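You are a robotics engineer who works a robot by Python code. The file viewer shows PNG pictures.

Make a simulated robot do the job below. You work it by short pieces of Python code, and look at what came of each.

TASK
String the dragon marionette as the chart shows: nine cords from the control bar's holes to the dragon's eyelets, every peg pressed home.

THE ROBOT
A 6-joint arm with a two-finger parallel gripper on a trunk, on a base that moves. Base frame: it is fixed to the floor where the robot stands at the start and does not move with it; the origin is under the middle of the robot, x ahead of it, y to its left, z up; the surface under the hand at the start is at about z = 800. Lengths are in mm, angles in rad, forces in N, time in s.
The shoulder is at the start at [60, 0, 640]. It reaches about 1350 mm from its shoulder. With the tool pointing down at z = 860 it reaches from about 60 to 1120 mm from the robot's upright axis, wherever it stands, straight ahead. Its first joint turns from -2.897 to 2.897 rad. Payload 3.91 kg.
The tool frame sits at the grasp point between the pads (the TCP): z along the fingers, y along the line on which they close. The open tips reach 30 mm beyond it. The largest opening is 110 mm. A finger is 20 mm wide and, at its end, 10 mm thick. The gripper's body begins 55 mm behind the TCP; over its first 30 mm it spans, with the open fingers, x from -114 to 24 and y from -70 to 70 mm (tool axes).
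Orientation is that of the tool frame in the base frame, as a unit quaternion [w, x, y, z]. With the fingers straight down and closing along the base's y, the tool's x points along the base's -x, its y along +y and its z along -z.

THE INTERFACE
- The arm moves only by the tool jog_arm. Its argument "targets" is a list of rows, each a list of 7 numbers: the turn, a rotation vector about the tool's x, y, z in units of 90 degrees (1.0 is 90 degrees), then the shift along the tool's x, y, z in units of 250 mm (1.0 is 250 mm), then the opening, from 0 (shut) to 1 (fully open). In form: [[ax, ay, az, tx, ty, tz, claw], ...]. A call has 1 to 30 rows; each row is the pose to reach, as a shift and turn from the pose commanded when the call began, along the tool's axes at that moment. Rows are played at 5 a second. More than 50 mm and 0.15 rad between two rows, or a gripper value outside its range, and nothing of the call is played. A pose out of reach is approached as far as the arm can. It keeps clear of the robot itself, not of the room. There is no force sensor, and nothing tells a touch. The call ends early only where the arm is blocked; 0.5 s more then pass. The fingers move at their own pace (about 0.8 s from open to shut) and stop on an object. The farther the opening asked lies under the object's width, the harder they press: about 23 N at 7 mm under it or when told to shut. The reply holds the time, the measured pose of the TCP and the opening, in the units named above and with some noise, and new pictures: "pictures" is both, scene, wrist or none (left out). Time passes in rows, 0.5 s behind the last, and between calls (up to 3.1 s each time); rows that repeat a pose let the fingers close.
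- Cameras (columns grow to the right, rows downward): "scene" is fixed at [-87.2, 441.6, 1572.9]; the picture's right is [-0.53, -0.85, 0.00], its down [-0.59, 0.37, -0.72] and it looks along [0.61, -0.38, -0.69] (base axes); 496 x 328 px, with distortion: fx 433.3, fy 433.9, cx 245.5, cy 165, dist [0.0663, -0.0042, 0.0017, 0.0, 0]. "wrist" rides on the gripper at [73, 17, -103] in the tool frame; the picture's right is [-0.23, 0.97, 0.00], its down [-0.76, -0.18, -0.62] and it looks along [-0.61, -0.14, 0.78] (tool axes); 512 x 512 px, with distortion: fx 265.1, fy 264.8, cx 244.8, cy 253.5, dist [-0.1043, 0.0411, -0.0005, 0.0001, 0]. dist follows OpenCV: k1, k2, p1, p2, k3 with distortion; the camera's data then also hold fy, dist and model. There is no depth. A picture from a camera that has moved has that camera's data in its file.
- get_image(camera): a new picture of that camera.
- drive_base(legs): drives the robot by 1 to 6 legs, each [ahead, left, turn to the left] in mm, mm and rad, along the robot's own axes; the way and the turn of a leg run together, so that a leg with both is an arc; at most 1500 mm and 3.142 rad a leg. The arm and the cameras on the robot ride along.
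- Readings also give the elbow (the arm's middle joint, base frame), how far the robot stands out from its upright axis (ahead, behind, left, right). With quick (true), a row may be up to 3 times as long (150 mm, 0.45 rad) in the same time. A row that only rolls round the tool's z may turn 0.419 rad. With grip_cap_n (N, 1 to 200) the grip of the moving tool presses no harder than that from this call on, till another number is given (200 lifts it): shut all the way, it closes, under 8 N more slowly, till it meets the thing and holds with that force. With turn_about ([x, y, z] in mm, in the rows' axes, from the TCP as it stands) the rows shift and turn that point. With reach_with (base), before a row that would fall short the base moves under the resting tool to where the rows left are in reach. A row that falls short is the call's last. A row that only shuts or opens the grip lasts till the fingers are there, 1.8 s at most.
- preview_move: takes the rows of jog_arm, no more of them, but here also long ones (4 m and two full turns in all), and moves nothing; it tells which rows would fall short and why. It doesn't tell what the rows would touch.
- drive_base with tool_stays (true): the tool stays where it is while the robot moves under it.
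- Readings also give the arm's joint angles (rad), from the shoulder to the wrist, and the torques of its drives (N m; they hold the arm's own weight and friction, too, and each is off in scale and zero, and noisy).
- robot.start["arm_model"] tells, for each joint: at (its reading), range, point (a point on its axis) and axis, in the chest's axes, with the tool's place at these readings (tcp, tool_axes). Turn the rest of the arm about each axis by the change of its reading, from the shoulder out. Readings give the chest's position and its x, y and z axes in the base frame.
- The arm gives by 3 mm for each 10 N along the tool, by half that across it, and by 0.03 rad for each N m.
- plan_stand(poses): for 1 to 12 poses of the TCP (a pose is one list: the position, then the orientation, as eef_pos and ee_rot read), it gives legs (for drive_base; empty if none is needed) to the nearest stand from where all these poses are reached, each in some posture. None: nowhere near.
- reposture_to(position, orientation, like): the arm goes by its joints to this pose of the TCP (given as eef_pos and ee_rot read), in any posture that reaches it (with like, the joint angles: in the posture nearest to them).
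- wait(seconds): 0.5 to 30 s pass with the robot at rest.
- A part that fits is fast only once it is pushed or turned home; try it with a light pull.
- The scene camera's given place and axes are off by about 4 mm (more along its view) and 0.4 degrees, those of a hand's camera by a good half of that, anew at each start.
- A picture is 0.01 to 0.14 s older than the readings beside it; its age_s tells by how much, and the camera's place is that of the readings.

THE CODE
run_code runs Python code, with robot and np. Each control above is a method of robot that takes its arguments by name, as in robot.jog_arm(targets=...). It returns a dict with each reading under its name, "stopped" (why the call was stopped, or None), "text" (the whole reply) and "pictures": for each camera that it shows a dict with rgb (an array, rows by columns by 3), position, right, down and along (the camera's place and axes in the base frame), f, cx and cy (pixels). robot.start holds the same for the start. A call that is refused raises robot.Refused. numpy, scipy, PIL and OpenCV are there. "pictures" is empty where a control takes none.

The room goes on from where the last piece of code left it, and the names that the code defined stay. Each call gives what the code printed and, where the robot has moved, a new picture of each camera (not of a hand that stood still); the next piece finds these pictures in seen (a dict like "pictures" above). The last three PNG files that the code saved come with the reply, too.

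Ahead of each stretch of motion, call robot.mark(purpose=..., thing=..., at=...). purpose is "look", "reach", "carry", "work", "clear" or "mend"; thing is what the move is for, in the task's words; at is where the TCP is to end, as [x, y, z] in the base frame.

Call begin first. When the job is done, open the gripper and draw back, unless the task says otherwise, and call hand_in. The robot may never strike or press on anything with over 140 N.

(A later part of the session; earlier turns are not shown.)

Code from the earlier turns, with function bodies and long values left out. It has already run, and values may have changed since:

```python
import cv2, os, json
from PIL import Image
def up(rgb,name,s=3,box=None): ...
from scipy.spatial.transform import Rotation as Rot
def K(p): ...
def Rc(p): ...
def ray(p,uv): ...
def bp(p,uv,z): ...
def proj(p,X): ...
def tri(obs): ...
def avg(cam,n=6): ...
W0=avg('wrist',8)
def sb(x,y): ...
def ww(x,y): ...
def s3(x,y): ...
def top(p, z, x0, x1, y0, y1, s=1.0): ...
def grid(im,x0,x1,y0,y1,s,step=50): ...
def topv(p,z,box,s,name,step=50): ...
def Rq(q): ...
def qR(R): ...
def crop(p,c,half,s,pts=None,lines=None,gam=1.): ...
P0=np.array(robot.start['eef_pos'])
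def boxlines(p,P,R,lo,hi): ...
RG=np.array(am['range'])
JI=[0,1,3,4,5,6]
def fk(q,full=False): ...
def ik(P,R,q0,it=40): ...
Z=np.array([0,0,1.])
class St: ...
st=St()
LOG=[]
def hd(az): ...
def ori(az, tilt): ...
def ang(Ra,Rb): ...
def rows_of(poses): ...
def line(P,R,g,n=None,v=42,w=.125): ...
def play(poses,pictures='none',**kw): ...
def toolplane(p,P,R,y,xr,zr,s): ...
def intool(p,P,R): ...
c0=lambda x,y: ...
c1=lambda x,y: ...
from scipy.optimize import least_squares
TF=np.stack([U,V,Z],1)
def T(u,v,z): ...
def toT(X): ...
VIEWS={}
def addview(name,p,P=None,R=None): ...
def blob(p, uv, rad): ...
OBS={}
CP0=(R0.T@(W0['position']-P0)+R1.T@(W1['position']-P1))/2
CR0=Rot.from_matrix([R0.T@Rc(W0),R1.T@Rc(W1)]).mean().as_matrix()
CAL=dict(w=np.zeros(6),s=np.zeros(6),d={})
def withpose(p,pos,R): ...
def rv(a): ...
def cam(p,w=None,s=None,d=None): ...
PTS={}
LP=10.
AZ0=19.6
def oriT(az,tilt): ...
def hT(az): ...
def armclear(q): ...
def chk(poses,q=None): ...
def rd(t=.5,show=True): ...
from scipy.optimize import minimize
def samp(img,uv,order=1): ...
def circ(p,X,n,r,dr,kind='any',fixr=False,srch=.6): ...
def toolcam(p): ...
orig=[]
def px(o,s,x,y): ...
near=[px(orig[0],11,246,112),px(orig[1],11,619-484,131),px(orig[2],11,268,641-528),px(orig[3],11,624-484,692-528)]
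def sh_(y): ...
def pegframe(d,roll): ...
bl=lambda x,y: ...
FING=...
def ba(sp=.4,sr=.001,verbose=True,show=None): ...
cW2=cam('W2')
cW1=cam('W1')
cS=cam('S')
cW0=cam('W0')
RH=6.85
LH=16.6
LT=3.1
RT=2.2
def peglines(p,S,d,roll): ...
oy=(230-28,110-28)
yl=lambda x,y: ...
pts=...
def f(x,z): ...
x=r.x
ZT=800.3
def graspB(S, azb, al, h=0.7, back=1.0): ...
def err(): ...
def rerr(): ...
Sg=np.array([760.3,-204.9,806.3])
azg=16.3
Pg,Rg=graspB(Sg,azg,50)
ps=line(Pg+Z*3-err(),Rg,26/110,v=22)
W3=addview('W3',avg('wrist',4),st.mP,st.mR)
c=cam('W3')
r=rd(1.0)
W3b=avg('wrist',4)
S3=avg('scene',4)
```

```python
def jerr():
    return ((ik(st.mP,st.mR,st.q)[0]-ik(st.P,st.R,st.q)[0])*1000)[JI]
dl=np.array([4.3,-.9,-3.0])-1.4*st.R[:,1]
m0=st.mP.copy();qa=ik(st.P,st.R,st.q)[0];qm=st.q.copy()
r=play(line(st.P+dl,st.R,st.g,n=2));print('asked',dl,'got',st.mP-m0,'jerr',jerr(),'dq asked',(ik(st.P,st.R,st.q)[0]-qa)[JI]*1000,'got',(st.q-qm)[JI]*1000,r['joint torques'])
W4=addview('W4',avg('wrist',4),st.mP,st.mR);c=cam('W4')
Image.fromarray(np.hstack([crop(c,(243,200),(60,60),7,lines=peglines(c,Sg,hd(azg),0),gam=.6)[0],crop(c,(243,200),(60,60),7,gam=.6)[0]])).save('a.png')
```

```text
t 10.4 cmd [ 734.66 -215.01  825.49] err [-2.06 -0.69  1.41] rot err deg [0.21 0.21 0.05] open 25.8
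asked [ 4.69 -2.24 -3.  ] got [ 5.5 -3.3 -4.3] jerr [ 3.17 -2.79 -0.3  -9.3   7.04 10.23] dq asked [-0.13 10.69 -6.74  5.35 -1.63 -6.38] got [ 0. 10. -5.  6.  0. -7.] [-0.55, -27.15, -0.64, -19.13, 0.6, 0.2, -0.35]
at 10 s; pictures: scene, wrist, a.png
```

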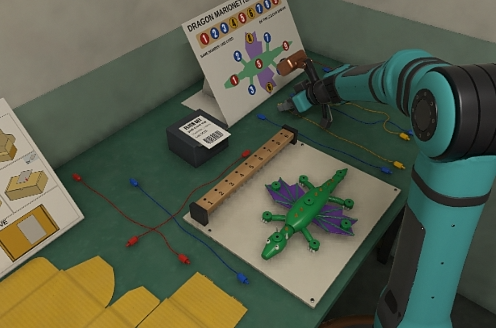

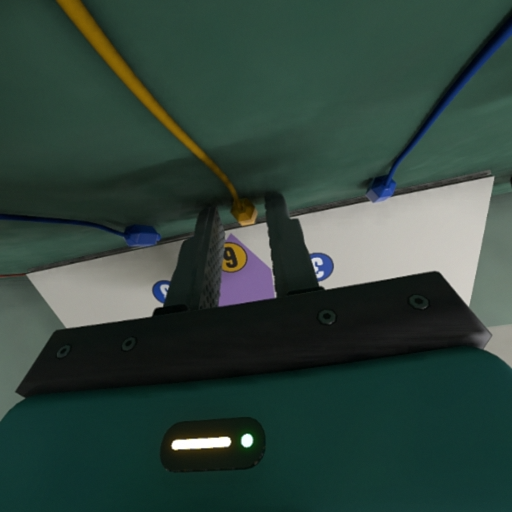

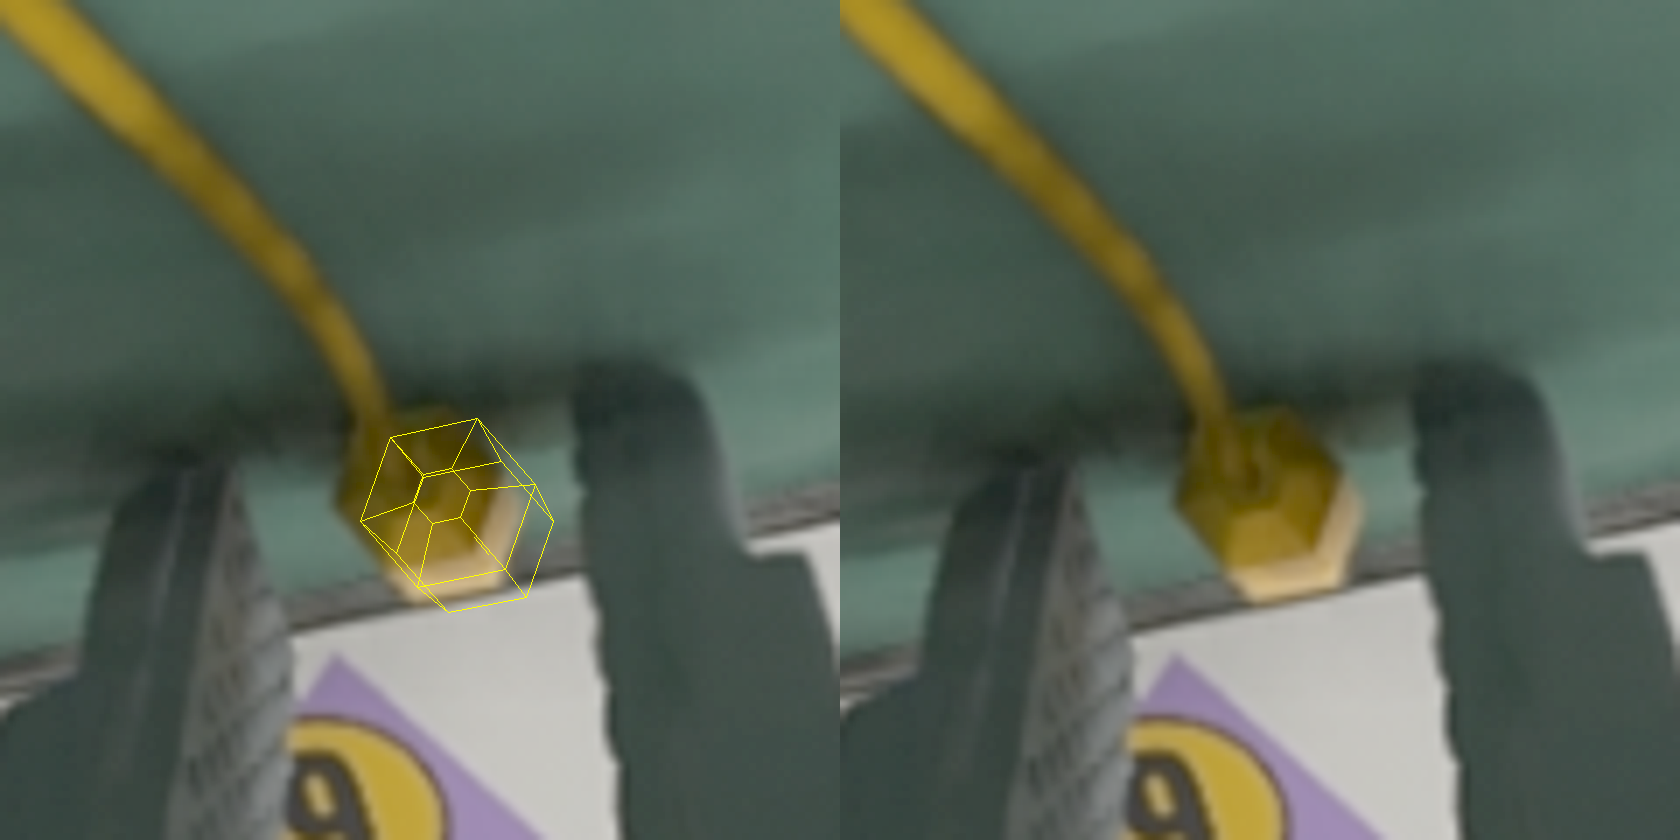

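```python
print(st.last['text'])
def gray(p): return cv2.GaussianBlur(np.log(p['rgb'].astype('f4').mean(2)+8),(0,0),.6)
def rect(p,X0,e1,e2,h,s):
    a=np.arange(-h,h+1e-6,s);A,B=np.meshgrid(a,a)
    uv=proj(p,(X0+A[...,None]*e1+B[...,None]*e2).reshape(-1,3)).reshape(*A.shape,2).astype('f4')
    return cv2.remap(p['rgb'].astype('f4'),uv[...,0],uv[...,1],cv2.INTER_CUBIC)
def match(pa,pb,X,n,h,sr,s=.25):
    e1=np.cross(n,[.3,1,.1]);e1/=np.linalg.norm(e1);e2=np.cross(n,e1)
    a=rect(pa,X,e1,e2,h,s);b=rect(pb,X,e1,e2,h+sr,s)
    m=cv2.matchTemplate(b,a,cv2.TM_CCOEFF_NORMED);j,i=np.unravel_index(m.argmax(),m.shape)
    if 0<i<m.shape[1]-1 and 0<j<m.shape[0]-1:
        di=.5*(m[j,i-1]-m[j,i+1])/(m[j,i-1]-2*m[j,i]+m[j,i+1]);dj=.5*(m[j-1,i]-m[j+1,i])/(m[j-1,i]-2*m[j,i]+m[j+1,i])
    else: return None,0
    return proj(pb,X+e1*((i+di)*s-sr)+e2*((j+dj)*s-sr)),m.max()
Cs=np.array([PTS['C%d'%i] for i in range(1,10)]);nC=np.linalg.svd(Cs-Cs.mean(0))[2][2]
def onplane(p,uv,X0,n):
    d=ray(p,uv)[0];return p['position']+d*((X0-p['position'])@n)/(d@n)
c2,c3,c4=cam('W2'),cam('W3'),cam('W4')
F={'wt':onplane(c2,ww(574,398),Cs.mean(0),nC),'cl':onplane(c2,ww(1236,194),Cs.mean(0),nC),'cr':onplane(c2,ww(134,532),Cs.mean(0),nC),'6':PTS['C6']}
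ims=[]
for v in['W2','W3','W4']:
    c=cam(v); ims.append(np.hstack([crop(c,proj(c,X),(16,16),10,pts=[proj(c,X)],gam=.6)[0] for X in list(F.values())[:3]+[T(648,-368,806),T(633,-514,806)]]))
    print([tuple(np.round(proj(c,X)).astype(int)-16) for X in list(F.values())[:3]+[T(648,-368,806),T(633,-514,806)]])
Image.fromarray(np.vstack(ims)).save('a.png')
for P,R,g,r_ in LOG[1:]:
    q=np.array(r_['joint angles']);print('cmd',P,'read',r_['eef_pos'],'fk',fk(q)[0])
for v in ['W0','W1','W2','W3','W4']:
    p=VIEWS[v];R=Rc(p)@CR0.T;print(v,p['position']-R@CP0-p['P'],np.degrees(Rot.from_matrix(R@p['R'].T).as_rotvec()))
```

```text
time_s: 10.4
eef_pos: [732.6, -215.7, 826.9]
ee_rot: [0.417, -0.128, 0.898, 0.062]
opening: 25.8
joint angles: [0.463, 0.089, 0.0, 2.07, 1.168, 0.606, -1.628]
joint torques: [-0.55, -27.15, -0.64, -19.13, 0.6, 0.2, -0.35]
elbow: [144.9, -44.3, 1224.9]
joints allow a turn about the tool's z of: [4.538, -1.396]
robot x, y, heading: [0.3, 1.0, 0.005]
stands out: [784.0, 305.0, 305.0, 322.0]
chest position: [62.2, -0.8, 638.5]
chest axes: [[1.0, 0.0, -0.0031], [0.0, 1.0, 0.001], [0.0031, -0.001, 1.0]]
[(np.int64(213), np.int64(143)), (np.int64(478), np.int64(61)), (np.int64(37), np.int64(196)), (np.int64(347), np.int64(60)), (np.int64(122), np.int64(124))]
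[(np.int64(213), np.int64(216)), (np.int64(471), np.int64(159)), (np.int64(12), np.int64(256)), (np.int64(363), np.int64(167)), (np.int64(119), np.int64(215))]
[(np.int64(217), np.int64(219)), (np.int64(481), np.int64(162)), (np.int64(13), np.int64(259)), (np.int64(373), np.int64(171)), (np.int64(124), np.int64(220))]
cmd [ 721.86 -216.23  892.74] read [722.8, -216.8, 895.3] fk [ 719.23 -214.73  897.65]
cmd [ 729.97 -212.77  828.49] read [727.1, -212.5, 831.3] fk [ 724.6  -211.06  833.92]
cmd [ 734.66 -215.01  825.49] read [732.6, -215.7, 826.9] fk [ 728.52 -212.7   830.51]
W0 [ 0.07 -0.52  0.22] [ 0.07  0.   -0.1 ]
W1 [-0.08  0.51 -0.24] [-0.1  -0.02  0.06]
W2 [-1.62  1.65 -1.45] [0.04 0.09 0.2 ]
W3 [-0.   -1.22 -1.75] [0.02 0.12 0.11]
W4 [-1.78 -0.88 -1.16] [-0.01 -0.04 -0.01]
at 10 s; pictures: a.png
```

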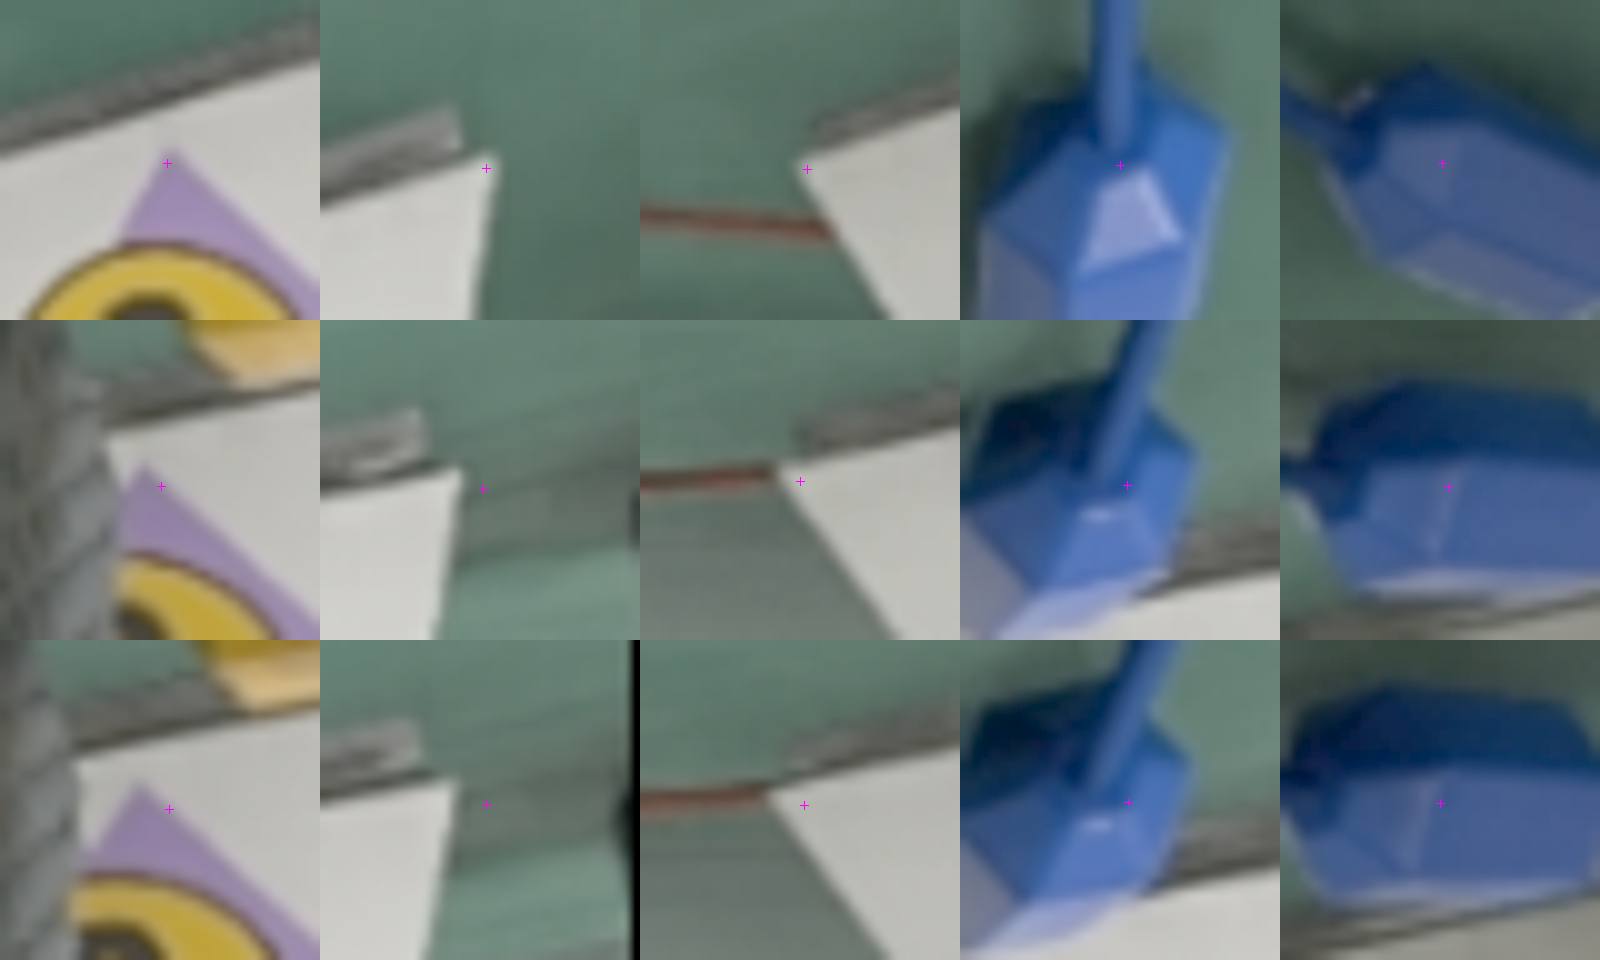

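```python
for v,l in [('W2',1),('W3',2),('W4',3)]: VIEWS[v]['cP'],VIEWS[v]['cR']=LOG[l][0],LOG[l][1]
VIEWS['W1']['cP'],VIEWS['W1']['cR']=LOG[0][0],LOG[0][1]
VIEWS['W0']['cP'],VIEWS['W0']['cR']=P0,Rq([0,0,1,0])
def snap(name,n=4):
    p=addview(name,avg('wrist',n),st.mP.copy(),st.mR.copy()); p['cP']=st.P.copy();p['cR']=st.R.copy();p['q']=st.q.copy();p['g']=st.last['opening'];return p
r=play([(st.P,st.R,0.)])
W5=snap('W5')
Image.fromarray(np.hstack([crop(W4,(243,205),(35,35),12,gam=.6)[0],crop(W5,(243,205),(35,35),12,gam=.6)[0]])).save('a.png')
```

```text
t 11.0 cmd [ 734.66 -215.01  825.49] err [-2.06 -1.09  1.81] rot err deg [0.34 0.08 0.1 ] open 12.8
at 11 s; pictures: scene, wrist, a.png
```

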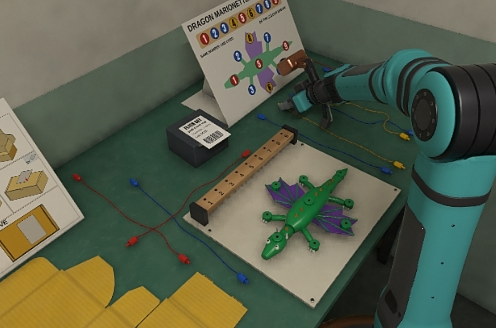

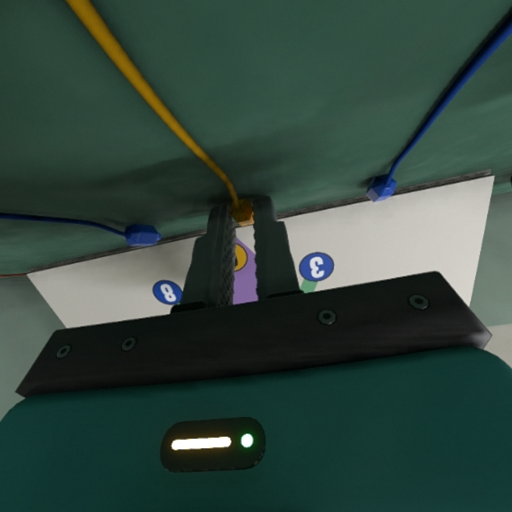

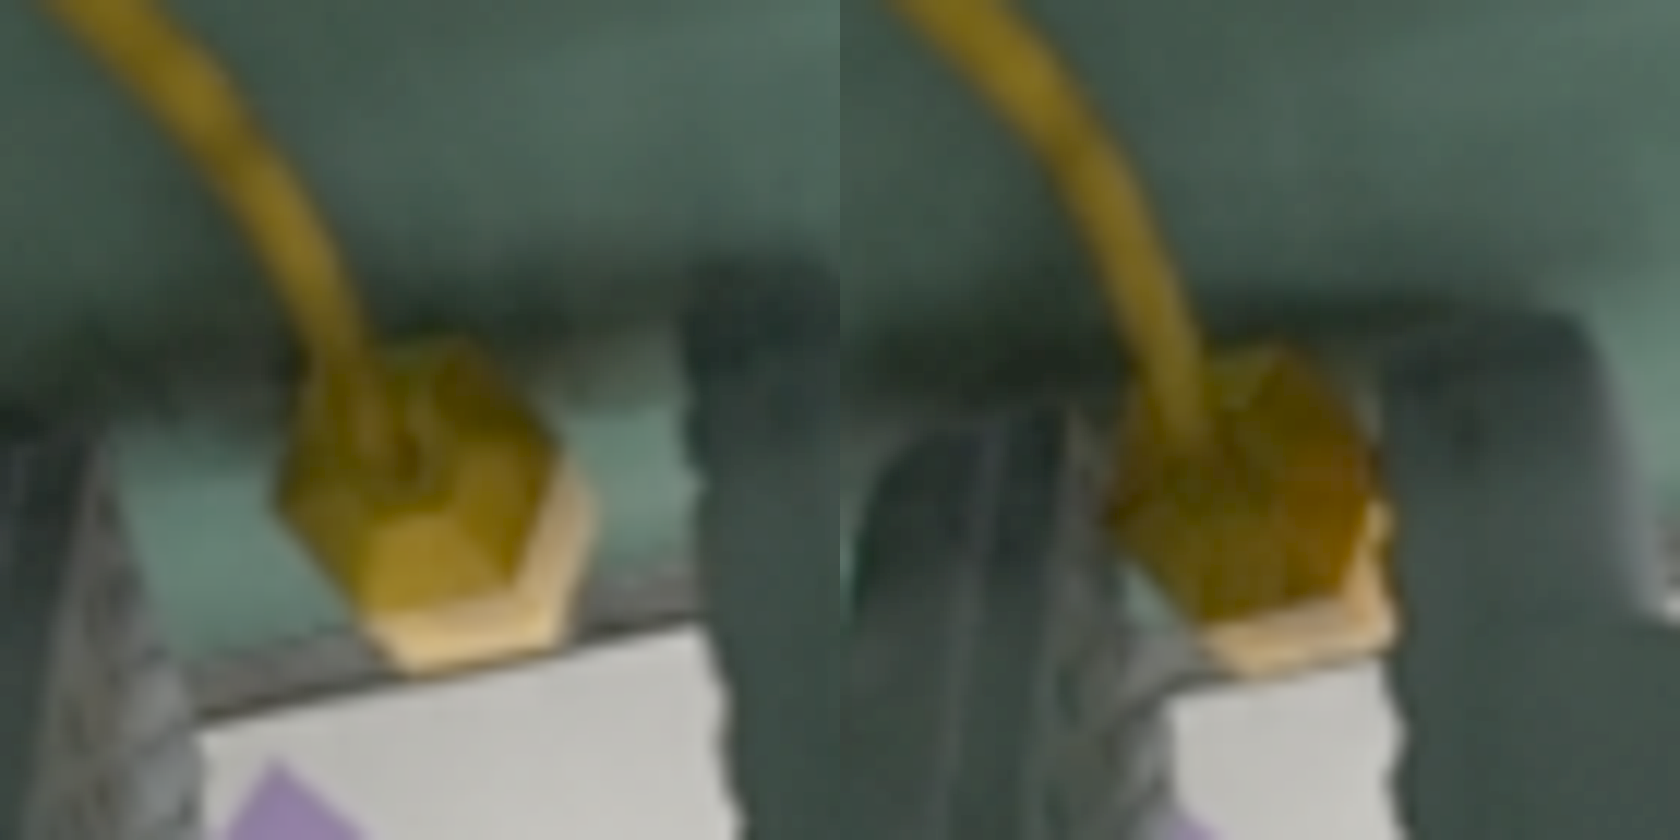

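```python
def boxpts(lo,hi,s=10):
    ax=[np.linspace(l,h,max(2,int((h-l)/s)+1)) for l,h in zip(lo,hi)]
    G=np.stack(np.meshgrid(*ax,indexing='ij'),-1).reshape(-1,3)
    return G[((G==np.array(lo,float))|(G==np.array(hi,float))).any(1)]
def cylpts(r,z0,z1):
    return np.array([[r*np.cos(a),r*np.sin(a),z] for a in np.arange(0,6.28,.3) for z in np.linspace(z0,z1,5)])
camc=CP0+CAL['w'][:3]
HAND={'body':boxpts([-25,-52,-108],[25,52,-50]),'box':boxpts([-47,-22,-110],[-25,22,-60]),'brown':boxpts([-115,-60,-100],[-80,20,-40]),
      'cam':boxpts([-12,-12,-25],[12,12,1],8)@CR0.T+camc,'flange':cylpts(42,-150,-108),
      'stalk':np.array([camc+[0,0,-12]+(np.array([30,7,-130])-camc)*t for t in np.linspace(0,1,6)])}
def fingers(g):
    return np.vstack([np.vstack([boxpts([-10,g/2,-2],[10,g/2+10,18],5),boxpts([-11,g/2,-32],[11,g/2+16,0],8),boxpts([-15,g/2,-52],[15,g/2+20,-32],8)])*[1,s,1] for s in(1,-1)])
EY={'E1':(356,-22,843),'E3':(292,-72,822),'E6':(264,-147,839),'E8':(294,-221,822)}
PEGS={}   # seated or lying things: name -> (u,v,top z,radius)
def hmap(Xt):
    u,v=Xt[:,0],Xt[:,1];h=np.where((u>197)&(v>-792),800.,0.)
    def B(u0,u1,v0,v1,z): np.maximum(h,np.where((u>=u0)&(u<=u1)&(v>=v0)&(v<=v1),z,0),out=h)
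    B(216,577,-347,44,807);B(518,558,-325,22,848);B(514,562,18,36,852);B(514,562,-339,-322,852)
    B(648,765,-222,-95,890);B(618,660,-195,-112,878);B(700,930,-698,-272,np.minimum(1075,800+(u-698)/.55))
    B(322,393,-225,-75,851);B(335,379,-80,40,850);B(340,375,-250,-220,840);B(343,372,-328,-245,829)
    B(385,478,-200,-108,836);B(237,330,-200,-108,836)
    for (a,b) in[(420,-73),(292,-73),(419,-221),(294,-221)]: B(min(a,357)-14,max(a,357)+14,b-16,b+20,823)
    B(735,930,170,900,np.minimum(1100,800+(u-735)/.4)); B(928,2000,-2000,2000,1500); B(-500,2000,-2000,-790,1500)
    B(200,700,60,900,np.where((v>125+np.clip(u-430,0,None)*.0)&(u<470)|(v>205),805,0))
    for n,(a,b,z,r_) in PEGS.items(): np.maximum(h,np.where(np.hypot(u-a,v-b)<r_+4,z,0),out=h)
    return h
SPH=np.array([[np.cos(a)*np.cos(b),np.sin(a)*np.cos(b),np.sin(b)] for a in np.arange(0,6.28,.4) for b in(-1.5,-1.1,-.7,-.3,0)])
def clear(P,R,g=20,q=None):
    out={}
    for n,X in list(HAND.items())+[('fing',fingers(g))]:
        Xt=toT(P+X@R.T);out[n]=(Xt[:,2]-hmap(Xt)).min()
    if q is not None:
        pts=fk(q,True)[2]; w,e=pts[5],pts[4]
        X=np.vstack([w+(e-w)*t+SPH*r_ for t,r_ in[(0,62),(.15,62),(.3,65),(.5,72),(.7,78)]]);Xt=toT(X);out['arm']=(Xt[:,2]-hmap(Xt)).min()
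    return out
def fmt(d): return ' '.join('%s %.0f'%kv for kv in d.items())
def chk(poses,q=None):
    q=st.q if q is None else q; mg=9;ac=999;dq=0;cl={}
    for P,R,g in poses:
        q2,e=ik(P,R,q); dq=max(dq,np.abs(q2-q).max());q=q2
        m=np.minimum(q-RG[:,0],RG[:,1]-q)[JI].min(); mg=min(mg,m if e<1e-3 else -9); ac=min(ac,armclear(q))
        for k,v in clear(P,R,max(g*110,13),q).items(): cl[k]=min(cl.get(k,999),v)
    return 'n %d q %s margin %.2f upperarm %.0f maxdq %.2f | %s'%(len(poses),q[JI],mg,ac,dq,fmt(cl))
from scipy.interpolate import PchipInterpolator
def aztilt(R):
    h=np.cross(R[:,1],Z); az=np.degrees(np.arctan2(h[1],h[0])); h/=np.linalg.norm(h)
    return az-AZ0,np.degrees(np.arctan2(R[:,2]@h,-R[2,2]))
def flow(wps,ref,Rend=None,v=40,w=.12,az0=None):
    # wps: (u,v,z,az,tilt,opening mm) of the point ref (tool axes); smooth path from the commanded pose
    a0,t0=aztilt(st.R)
    if az0 is None: a0+=360*np.round((wps[0][3]-a0)/360)
    else: a0+=360*np.round((az0-a0)/360)
    W=np.array([np.r_[toT(st.P+st.R@ref),a0,t0,st.g*110]]+[list(x) for x in wps],float)
    s=np.r_[0,np.cumsum(np.maximum(np.linalg.norm(np.diff(W[:,:3],axis=0),axis=1)/v,np.radians(np.linalg.norm(np.diff(W[:,3:5],axis=0),axis=1))/w)+.3)]
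    f=PchipInterpolator(s,W);ss=np.linspace(0,s[-1],400);Y=f(ss)
    d0=Rot.from_matrix(oriT(a0,t0).T@st.R).as_rotvec(); d1=np.zeros(3) if Rend is None else Rot.from_matrix(oriT(*W[-1,3:5]).T@Rend).as_rotvec()
    def pose(y,k):
        R=oriT(y[3],y[4])@rv(d0*(1-k)+d1*k);return TF@y[:3]-R@ref,R,float(np.clip(y[5]/110,0,1))
    PP=[pose(y,k) for y,k in zip(Y,ss/s[-1])]
    c=np.r_[0,np.cumsum([max(np.linalg.norm(a[0]-b[0])/v,ang(a[1],b[1])/w,1e-6) for a,b in zip(PP,PP[1:])])]
    n=int(np.ceil(c[-1]+1.6)); wv=np.minimum(1,np.minimum(np.arange(1,n+1),np.arange(n,0,-1))/2.4); k=np.cumsum(wv)/wv.sum()
    sk=np.interp(k*c[-1],c,ss)
    return [pose(f(x),x/s[-1]) for x in sk]
def inhand(al,fwd,hgt):
    a=np.radians(al);d=np.array([-np.cos(a),0,np.sin(a)]);n=np.array([-np.sin(a),0,-np.cos(a)])
    return np.array([10,0,30.])+d*fwd+n*hgt,d,n
St_,dt_,nt_=inhand(50,13.9,4.8)
E=toT(PTS['E4'])
for az in (60,75,90,100,110,125):
    R=oriT(az,-40);P=PTS['E4']-R@St_;print(az,chk([(P,R,0)],np.array([0,-.2,0,2,0,1.5,1.])))
az=95;hv=E+toT(hT(az))*22+[0,0,27]
ps=flow([(630,-447,850,-3,38,0),(520,-400,925,25,5,0),(455,-240,925,75,-30,0),(*hv,az,-40,0)],St_)
print(chk(ps));print(robot.preview_move(targets=rows_of(ps))['text'])
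```

```text
60 n 1 q [-0.35 -0.14  2.19 -0.59  1.51 -0.87] margin 0.38 upperarm 152 maxdq 1.87 | body 43 box 45 brown -22 cam 155 flange 80 stalk 190 fing 13 arm 116
75 n 1 q [-0.39 -0.21  2.24 -0.67  1.4  -1.04] margin 0.32 upperarm 159 maxdq 2.04 | body 43 box 78 brown -22 cam 155 flange 118 stalk 190 fing 13 arm 134
90 n 1 q [-0.41 -0.28  2.3  -0.74  1.27 -1.22] margin 0.26 upperarm 166 maxdq 2.22 | body 68 box 69 brown 19 cam 155 flange 118 stalk 167 fing 13 arm 145
100 n 1 q [-0.41 -0.33  2.34 -0.77  1.17 -1.36] margin 0.23 upperarm 170 maxdq 2.36 | body 40 box 62 brown 19 cam 155 flange 118 stalk 167 fing 13 arm 136
110 n 1 q [-0.39 -0.38  2.37 -0.78  1.06  4.78] margin -1.78 upperarm 174 maxdq 3.78 | body 40 box 62 brown -1 cam 155 flange 88 stalk 167 fing 13 arm 121
125 n 1 q [-0.34 -0.45  2.42 -0.75  0.88  4.5 ] margin -1.50 upperarm 179 maxdq 3.50 | body 40 box 34 brown -24 cam 155 flange 75 stalk 146 fing 13 arm 114
n 23 q [-0.47 -0.32  2.28 -0.73  1.3  -1.29] margin 0.29 upperarm 124 maxdq 0.24 | body 54 box 98 brown 46 cam 39 flange 81 stalk 61 fing 19 arm 116
every row is in reach
at 11 s; pictures: scene, wrist
```

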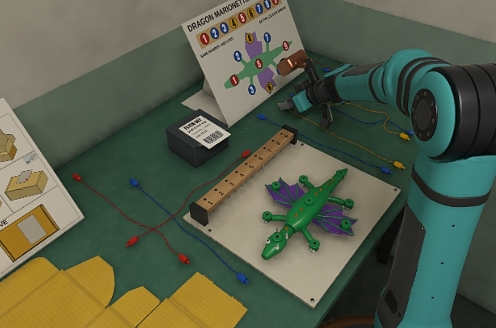

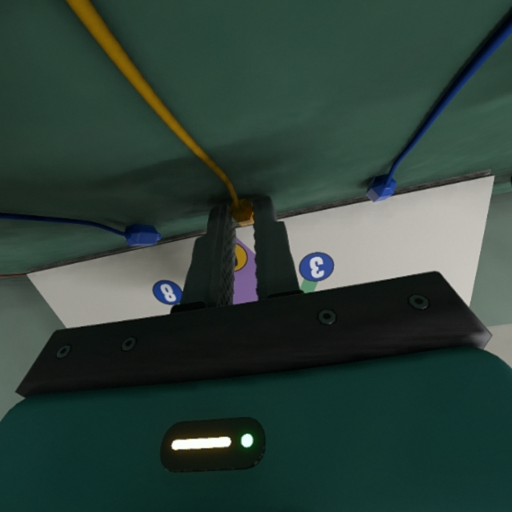

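```python
robot.mark(purpose='carry',thing='yellow peg to eyelet 4',at=(PTS['E4']-oriT(95,-40)@St_).tolist())
r=play(ps)
W6=snap('W6',6);S6=avg('scene',4);c=cam('W6')
up(S6['rgb'],'a.png',3)
im,o=crop(c,(256,190),(256,190),3,pts=[proj(c,X) for n,X in PTS.items() if n[0] in 'EH']);Image.fromarray(im).save('b.png')
Image.fromarray(crop(c,(243,190),(50,50),10,pts=[proj(c,PTS['E4'])],gam=.7)[0]).save('c.png')
```

```text
t 16.3 cmd [454.21  52.37 896.27] err [-1.01 -1.17  3.23] rot err deg [ 0.2   0.19 -0.32] open 12.8
at 17 s; pictures: scene, wrist, a.png, b.png, c.png
```

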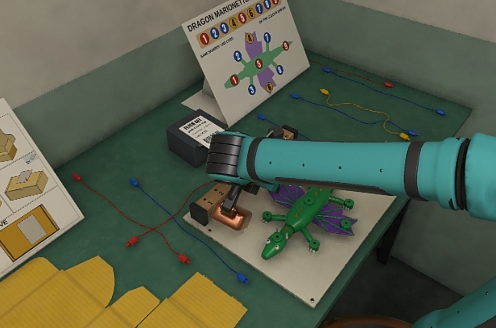

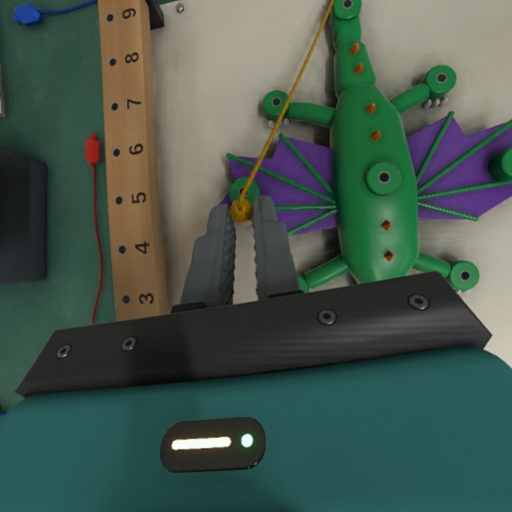

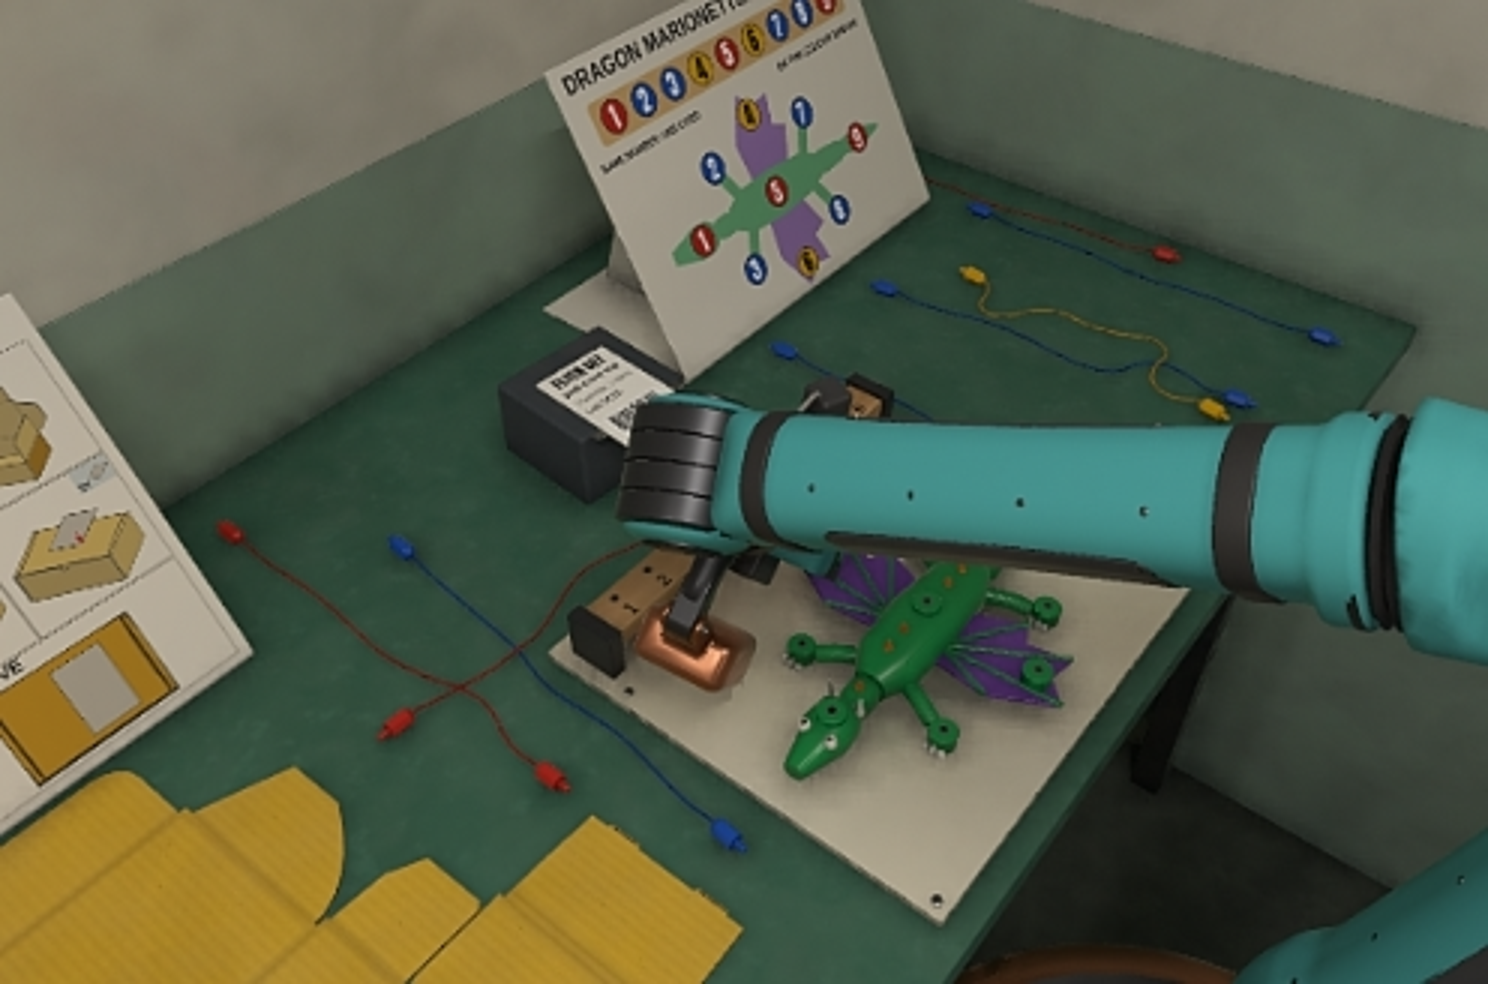

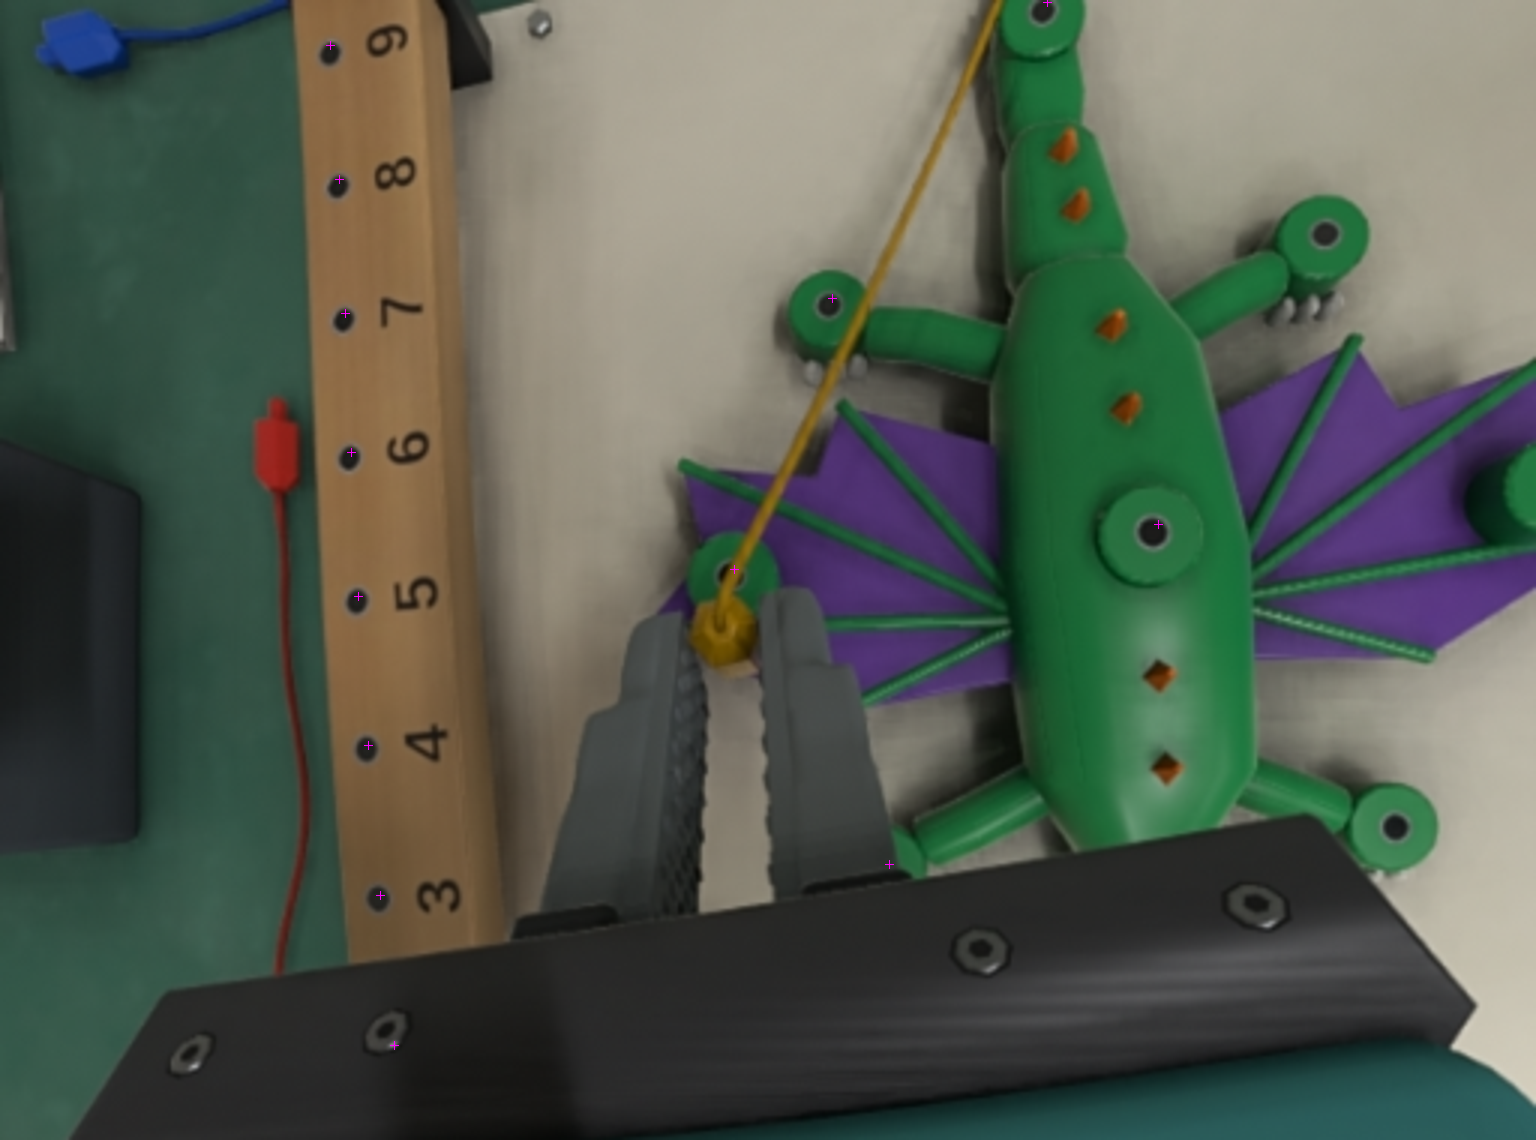

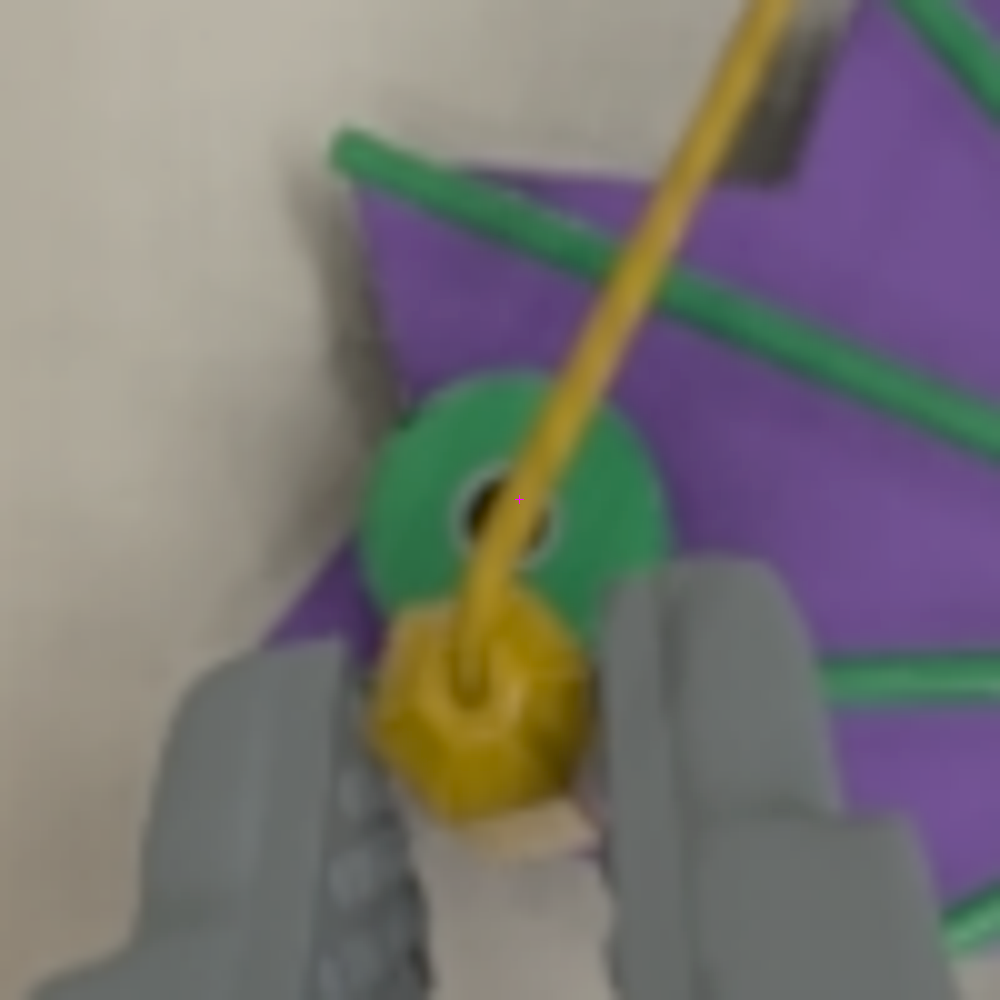

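```python
from scipy.sparse import lil_matrix
CP0=np.array([73,17,-103.])*0+CP0
CAL['c']=np.zeros(6)
def cmdpose(cP,cR,c=None):
    c=CAL['c'] if c is None else c; Q=rv(c[3:]); return P0+c[:3]+Q@(cP-P0),Q@cR
def tpose(v,d=None):
    p=VIEWS[v]; d=CAL['t'].get(v) if d is None else d
    if d is None:
        P,R=cmdpose(p['cP'],p['cR']); return (P*2+p['P'])/3,Rot.from_matrix([R,p['R'],Rc(p)@CR0.T]).mean().as_matrix()
    return p['P']+d[:3],rv(d[3:])@p['R']
CAL['t']={}
def mount(p,P,R,w=None):
    w=CAL['w'] if w is None else w
    return withpose(p,P+R@(CP0+w[:3]),R@rv(w[3:])@CR0)
def cam(v,w=None,s=None,d=None):
    p=VIEWS[v] if isinstance(v,str) else v
    if p.get('P') is None:
        s=CAL['s'] if s is None else s
        return withpose(p,p['position']+s[:3],rv(s[3:])@Rc(p))
    return mount(p,*tpose(v,d),w)
def rvec(R): return Rot.from_matrix(R).as_rotvec()
def priors(v,d,c=None,sc=1.):
    p=VIEWS[v];P,R=tpose(v,d);Rk=Rc(p)@CR0.T;cP,cR=cmdpose(p['cP'],p['cR'],c)
    return np.r_[d[:3]/1.3,d[3:]/.002,(P+R@CP0-p['position'])/1.5,rvec(R@Rk.T)/.002,(P-cP)/1.0,rvec(R@cR.T)/.004]/sc
def ba(verbose=True,show=None,nfev=15):
    obs={k:v for k,v in OBS.items() if v is not None}
    names=sorted({k[1] for k in obs}); names=[n for n in names if sum(k[1]==n for k in obs)>=2]
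    obs={k:v for k,v in obs.items() if k[1] in names}
    vs=sorted({k[0] for k in obs if k[0]!='S'})
    for n in names:
        if n not in PTS: PTS[n]=tri([(cam(k[0]),v) for k,v in obs.items() if k[1]==n])[0]
    x0=np.r_[CAL['w'],CAL['s'],CAL['c'],np.concatenate([CAL['t'].get(v,np.zeros(6)) for v in vs]),np.concatenate([PTS[n] for n in names])]
    o=18+6*len(vs); byv={v:[k[1] for k in obs if k[0]==v] for v in vs+['S']}
    FX=np.array([a for a,b in FING]);FU=np.array([b for a,b in FING])
    IX={v:[names.index(n) for n in ns] for v,ns in byv.items()};UV={v:np.array([obs[(v,n)] for n in ns]) for v,ns in byv.items()}
    SG={v:np.array([[.5 if n[0] in 'CX' else .2] for n in ns]) for v,ns in byv.items()}
    def vres(v,x):
        X=x[o:].reshape(-1,3); d=None if v=='S' else x[18+6*vs.index(v):24+6*vs.index(v)]
        e=proj(cam(v,x[:6],x[6:12],d),X[IX[v]])-UV[v]
        return e,(np.r_[(e/SG[v]).ravel(),priors(v,d,x[12:18])] if v!='S' else (e/SG[v]).ravel())
    def gres(x):
        X=x[o:].reshape(-1,3);H=np.array([X[names.index('H%d'%i)] for i in range(1,10)])
        return np.r_[x[:3]/1.5,x[3:6]/.003,x[6:9]/4,x[9:12]/.005,x[12:15]/3,x[15:18]/.005,((H[2:]-2*H[1:-1]+H[:-2])/.03).ravel(),(H[0,2]-H[8,2])/.2,(proj(withpose(W0,CP0+x[:3],rv(x[3:6])@CR0),FX)-FU).ravel()/.8]
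    blocks=[(lambda x,v=v:vres(v,x)[1],(list(range(6,12)) if v=='S' else list(range(6))+list(range(12,18))+list(range(18+6*vs.index(v),24+6*vs.index(v))))+[o+3*i+k for i in IX[v] for k in range(3)]) for v in byv]
    blocks.append((gres,list(range(18))+[o+3*names.index('H%d'%i)+k for i in range(1,10) for k in range(3)]))
    f=lambda x:np.concatenate([b(x) for b,_ in blocks])
    def jac(x):
        Js=[]
        for b,ix in blocks:
            r0=b(x);J=np.zeros((len(r0),len(x)))
            for i in ix:
                y=x.copy();y[i]+=1e-5;J[:,i]=(b(y)-r0)/1e-5
            Js.append(J)
        return np.vstack(Js)
    r=least_squares(f,x0,jac,x_scale='jac',loss='soft_l1',f_scale=2,max_nfev=nfev);x=r.x
    CAL['w']=x[:6];CAL['s']=x[6:12];CAL['c']=x[12:18]
    for i,v in enumerate(vs): CAL['t'][v]=x[18+6*i:24+6*i]
    for n,X in zip(names,x[o:].reshape(-1,3)): PTS[n]=X
    sd=np.sqrt(np.diag(np.linalg.inv(r.jac.T@r.jac)))
    if verbose:
        print('wrist',x[:3],np.degrees(x[3:6]),'scene',x[6:9],np.degrees(x[9:12]),'cmd',x[12:15],np.degrees(x[15:18]))
        for v,ns in byv.items():
            if show is None or v in show:
                e=vres(v,x)[0];s=''
                if v!='S':
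                    P,R=tpose(v);cP,cR=cmdpose(VIEWS[v]['cP'],VIEWS[v]['cR']);s='true-read %s true-cmd %s %s'%(CAL['t'][v][:3],P-cP,np.degrees(rvec(R@cR.T)))
                print(v,len(ns),'rms %.2f'%np.sqrt((e**2).mean()),'worst',ns[np.abs(e).max(1).argmax()],'%.2f'%np.abs(e).max(),s)
        for i,n in enumerate(names):
            if n[0] in 'E' or n in('H1','H5','H9'): print(n,toT(PTS[n]),sd[o+3*i:o+3*i+3])
def hole(p,X,srch=.9):
    uv,c,r_,s_=circ(p,X,Z,2.9,.55,kind='lum',srch=srch);return uv,c,r_,s_
c=cam('W6')
for n,z in[('E8',822),('E3',822),('E1',843),('E6',839)]: PTS[n]=bp(cam('S'),OBS[('S',n)],z)
for n in ['H%d'%i for i in range(3,10)]+['E5','E7','E9','E8','E3']:
    uv,X,r_,s_=hole(c,PTS[n],1.2); print(n,uv,X-PTS[n],'r %.2f s %.0f'%(r_,s_)); OBS[('W6',n)]=uv
uv,X,r_,s_=circ(c,PTS['E4']+[0,1.5,0],Z,11,.8,srch=.15);print('E4 rim',uv,r_,px((193,140),10,511,521))
OBS[('W6','E4')]=px((193,140),10,511,521)
ba()
```

```text
H3 [125.62 299.17] [-0.54  0.83  0.  ] r 2.87 s 38
H4 [121.7  249.29] [-0.68  1.18  0.  ] r 2.84 s 49
H5 [118.54 199.99] [-0.76  1.49  0.  ] r 2.78 s 58
H6 [116.04 152.24] [-0.8   1.89  0.  ] r 2.82 s 61
H7 [114.14 106.2 ] [-0.91  2.18  0.  ] r 2.79 s 58
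H8 [112.28  61.82] [-1.1   2.62  0.  ] r 2.81 s 57
H9 [109.55  17.39] [-1.04  2.88  0.  ] r 2.77 s 54
E5 [383.82 176.99] [0.76 2.19 0.  ] r 2.84 s 69
E7 [275.86 101.32] [0.18 2.51 0.  ] r 2.78 s 41
E9 [347.18   3.37] [0.53 3.17 0.  ] r 2.67 s 45
E8 [441.33  77.62] [1.59 2.9  0.  ] r 2.74 s 48
E3 [464.7  275.34] [2.15 1.61 0.  ] r 2.79 s 66
E4 rim [243.83 192.69] 11.014542045303195 [243.65 191.65]
wrist [1.79 1.05 1.55] [-0.05  0.2  -0.03] scene [-1.47  2.15 -2.72] [ 0.04 -0.31 -0.09] cmd [ 0.15 -1.06  0.79] [0.02 0.09 0.  ]
W0 16 rms 0.06 worst E4 0.14 true-read [ 0.13 -0.06  0.39] true-cmd [-0.02  1.   -0.4 ] [0.04 0.01 0.04]
W1 14 rms 0.12 worst C6 0.40 true-read [0.08 0.57 0.48] true-cmd [ 0.24 -1.3  -1.81] [-0.17 -0.12 -0.03]
W2 5 rms 0.14 worst C6 0.29 true-read [-1.36  0.48 -1.57] true-cmd [0.07 0.76 0.51] [-0.16  0.05 -0.07]
W6 13 rms 0.05 worst H8 0.11 true-read [ 0.44 -0.44 -0.57] true-cmd [-0.29 -0.66  1.75] [ 0.11  0.09 -0.25]
S 25 rms 0.13 worst C6 0.53 
E2 [419.76 -72.75 821.95] [0.72 0.72 1.22]
E3 [296.15 -71.99 821.34] [0.8  0.77 1.12]
E4 [ 449.28 -146.82  838.61] [0.69 0.65 1.25]
E5 [ 357.61 -142.27  851.21] [0.69 0.72 1.14]
E7 [ 419.03 -220.7   821.22] [0.7  0.81 1.3 ]
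E8 [ 295.2  -219.78  821.35] [0.75 0.92 1.2 ]
E9 [ 356.5  -288.66  824.69] [0.72 0.99 1.22]
H1 [542.95  -3.58 847.59] [0.76 0.74 0.91]
H5 [ 542.12 -151.26  847.59] [0.7 0.6 0.9]
H9 [ 541.29 -298.88  847.57] [0.77 0.6  0.9 ]
at 17 s; pictures: none, as the robot has not moved
```

```python
def pegmesh(S,d,e1,roll=0.):
    e2=np.cross(d,e1);a=roll+np.arange(6)*np.pi/3;E=np.outer(np.cos(a),e1)+np.outer(np.sin(a),e2)
    Vv=np.vstack([S+E*RH,S-d*LH+E*RH,S-d*(LH+LT)+E*RT])
    F=[list(range(6)),list(range(12,18))]+[[i+k,(i+1)%6+k,(i+1)%6+6+k,i+6+k] for k in(0,6) for i in range(6)]
    return Vv,F
def visedges(Vv,F,cpos):
    c=Vv.mean(0);cnt={}
    for f in F:
        n=np.cross(Vv[f[1]]-Vv[f[0]],Vv[f[2]]-Vv[f[1]]);m=Vv[f].mean(0);n*=np.sign(n@(m-c))
        if n@(cpos-m)>0:
            for a,b in zip(f,f[1:]+f[:1]): k=(min(a,b),max(a,b));cnt[k]=cnt.get(k,0)+1
    return cnt
def prep(p,c,h=40,s=4):
    x0,y0=int(c[0])-h,int(c[1])-h
    im=np.pad(p['rgb'].astype('f4'),((h,h),(h,h),(0,0)),mode='edge')[y0+h:y0+3*h,x0+h:x0+3*h]
    im=cv2.resize(np.sqrt(im+4)*12,None,fx=s,fy=s,interpolation=cv2.INTER_CUBIC)
    return lambda uv:samp(im,(uv-[x0,y0]+.5)*s-.5)
def edgescore(p,look,Vv,cnt,wint=.6,keep=None):
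    uv=proj(p,Vv);P=[];N=[];Wt=[]
    for (a,b),k in cnt.items():
        if a>=12 and b>=12: continue
        if b>=12: k=3
        t=np.linspace(.15,.85,6)[:,None];e=uv[b]-uv[a];L=np.hypot(*e)+1e-9
        P.append(uv[a]+e*t);N.append(np.tile([-e[1]/L,e[0]/L],(6,1)));Wt.append(np.full(6,L/6*[1,wint,wint*.5][k-1]))
    P=np.vstack(P);N=np.vstack(N);Wt=np.concatenate(Wt)
    if keep is not None: Wt=Wt*keep(P)
    g=np.linalg.norm(look(P+N*.7)-look(P-N*.7),axis=1)
    return Wt,g
def fithand(p,al,fwd,hgt=4.8,name=None,g=None):
    tc=mount(p,np.zeros(3),np.eye(3));S0_,d0,n0=inhand(al,fwd,hgt);Y=np.array([0,1.,0])
    look=prep(p,proj(tc,S0_-d0*12));g=g or p['g']
    fa,fb=proj(tc,[10,g/2,30.]),proj(tc,[10,g/2,0.]);fn=np.array([fb[1]-fa[1],fa[0]-fb[0]]);fn/=np.hypot(*fn)
    keep=lambda P:np.clip(-((P-fa)@fn)*np.sign(fn[0])-.8,0,1)
    def pose(x):
        Q=rv(Y*x[2]/16+n0*x[3]/16);d=Q@d0; rear=S0_-d0*LH+n0*x[0]+Y*x[1]
        return rear+d*LH,d,Q@Y,x[4]/7
    Vv,F=pegmesh(*pose(np.zeros(5)))
    def sc(x):
        Vv,F=pegmesh(*pose(x));cnt=visedges(Vv,F,tc['position'])
        Wt,gr=edgescore(tc,look,Vv,cnt,keep=keep)
        return -(Wt*np.sqrt(gr+3)).sum()/Wt.sum()+.03*x[3]**2+.01*x[1]**2+.003*x[2]**2
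    best=None
    st0=sorted([np.array([a,b,c_,0,r_]) for a in(-1.5,-.75,0,.75,1.5) for b in(-.5,0,.5) for c_ in(-1,0,1) for r_ in(-2.4,-1.2,0,1.2,2.4,3.6)],key=sc)[:3]
    for x0 in st0:
        r=minimize(sc,x0,method='Nelder-Mead',options=dict(xatol=.01,fatol=1e-4,maxfev=500,initial_simplex=[x0]+list(x0+np.eye(5)*.3)))
        if best is None or r.fun<best.fun: best=r
    x=best.x;S,d,e1,roll=pose(x);Vv,F=pegmesh(S,d,e1,roll);uv=proj(tc,Vv)
    c=proj(tc,S0_-d0*12)
    im=np.hstack([crop(p,c,(24,24),12,lines=[(uv[a],uv[b]) for a,b in visedges(Vv,F,tc['position'])],gam=.7)[0],crop(p,c,(24,24),12,gam=.7)[0]])
    if name: Image.fromarray(im).save(name)
    tip=S+d*LP-(S0_+d0*LP)
    print('in hand: rear dn %.2f dy %.2f pitch %.1f yaw %.1f roll %.0f deg; tip dn %.2f dy %.2f score %.2f'%(x[0],x[1],*np.degrees([x[2]/16,x[3]/16,x[4]/7]),tip@n0,tip[1],-best.fun))
    return S,d,im
_=fithand(W5,50,13.9,name='a.png')
Sh,dh,_=fithand(W6,50,13.9,name='b.png')
W4['g']=25.8;_=fithand(W4,50,13.9,name='c.png')
```

```text
in hand: rear dn 1.49 dy 0.35 pitch -2.9 yaw 0.2 roll -1 deg; tip dn 2.85 dy 0.45 score 5.25
in hand: rear dn 1.38 dy 0.16 pitch 3.9 yaw 0.6 roll -2 deg; tip dn -0.46 dy 0.44 score 5.13
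in hand: rear dn 1.22 dy 0.92 pitch -3.7 yaw -1.1 roll 1 deg; tip dn 2.92 dy 0.41 score 5.92
at 17 s; pictures: a.png, b.png, c.png
```

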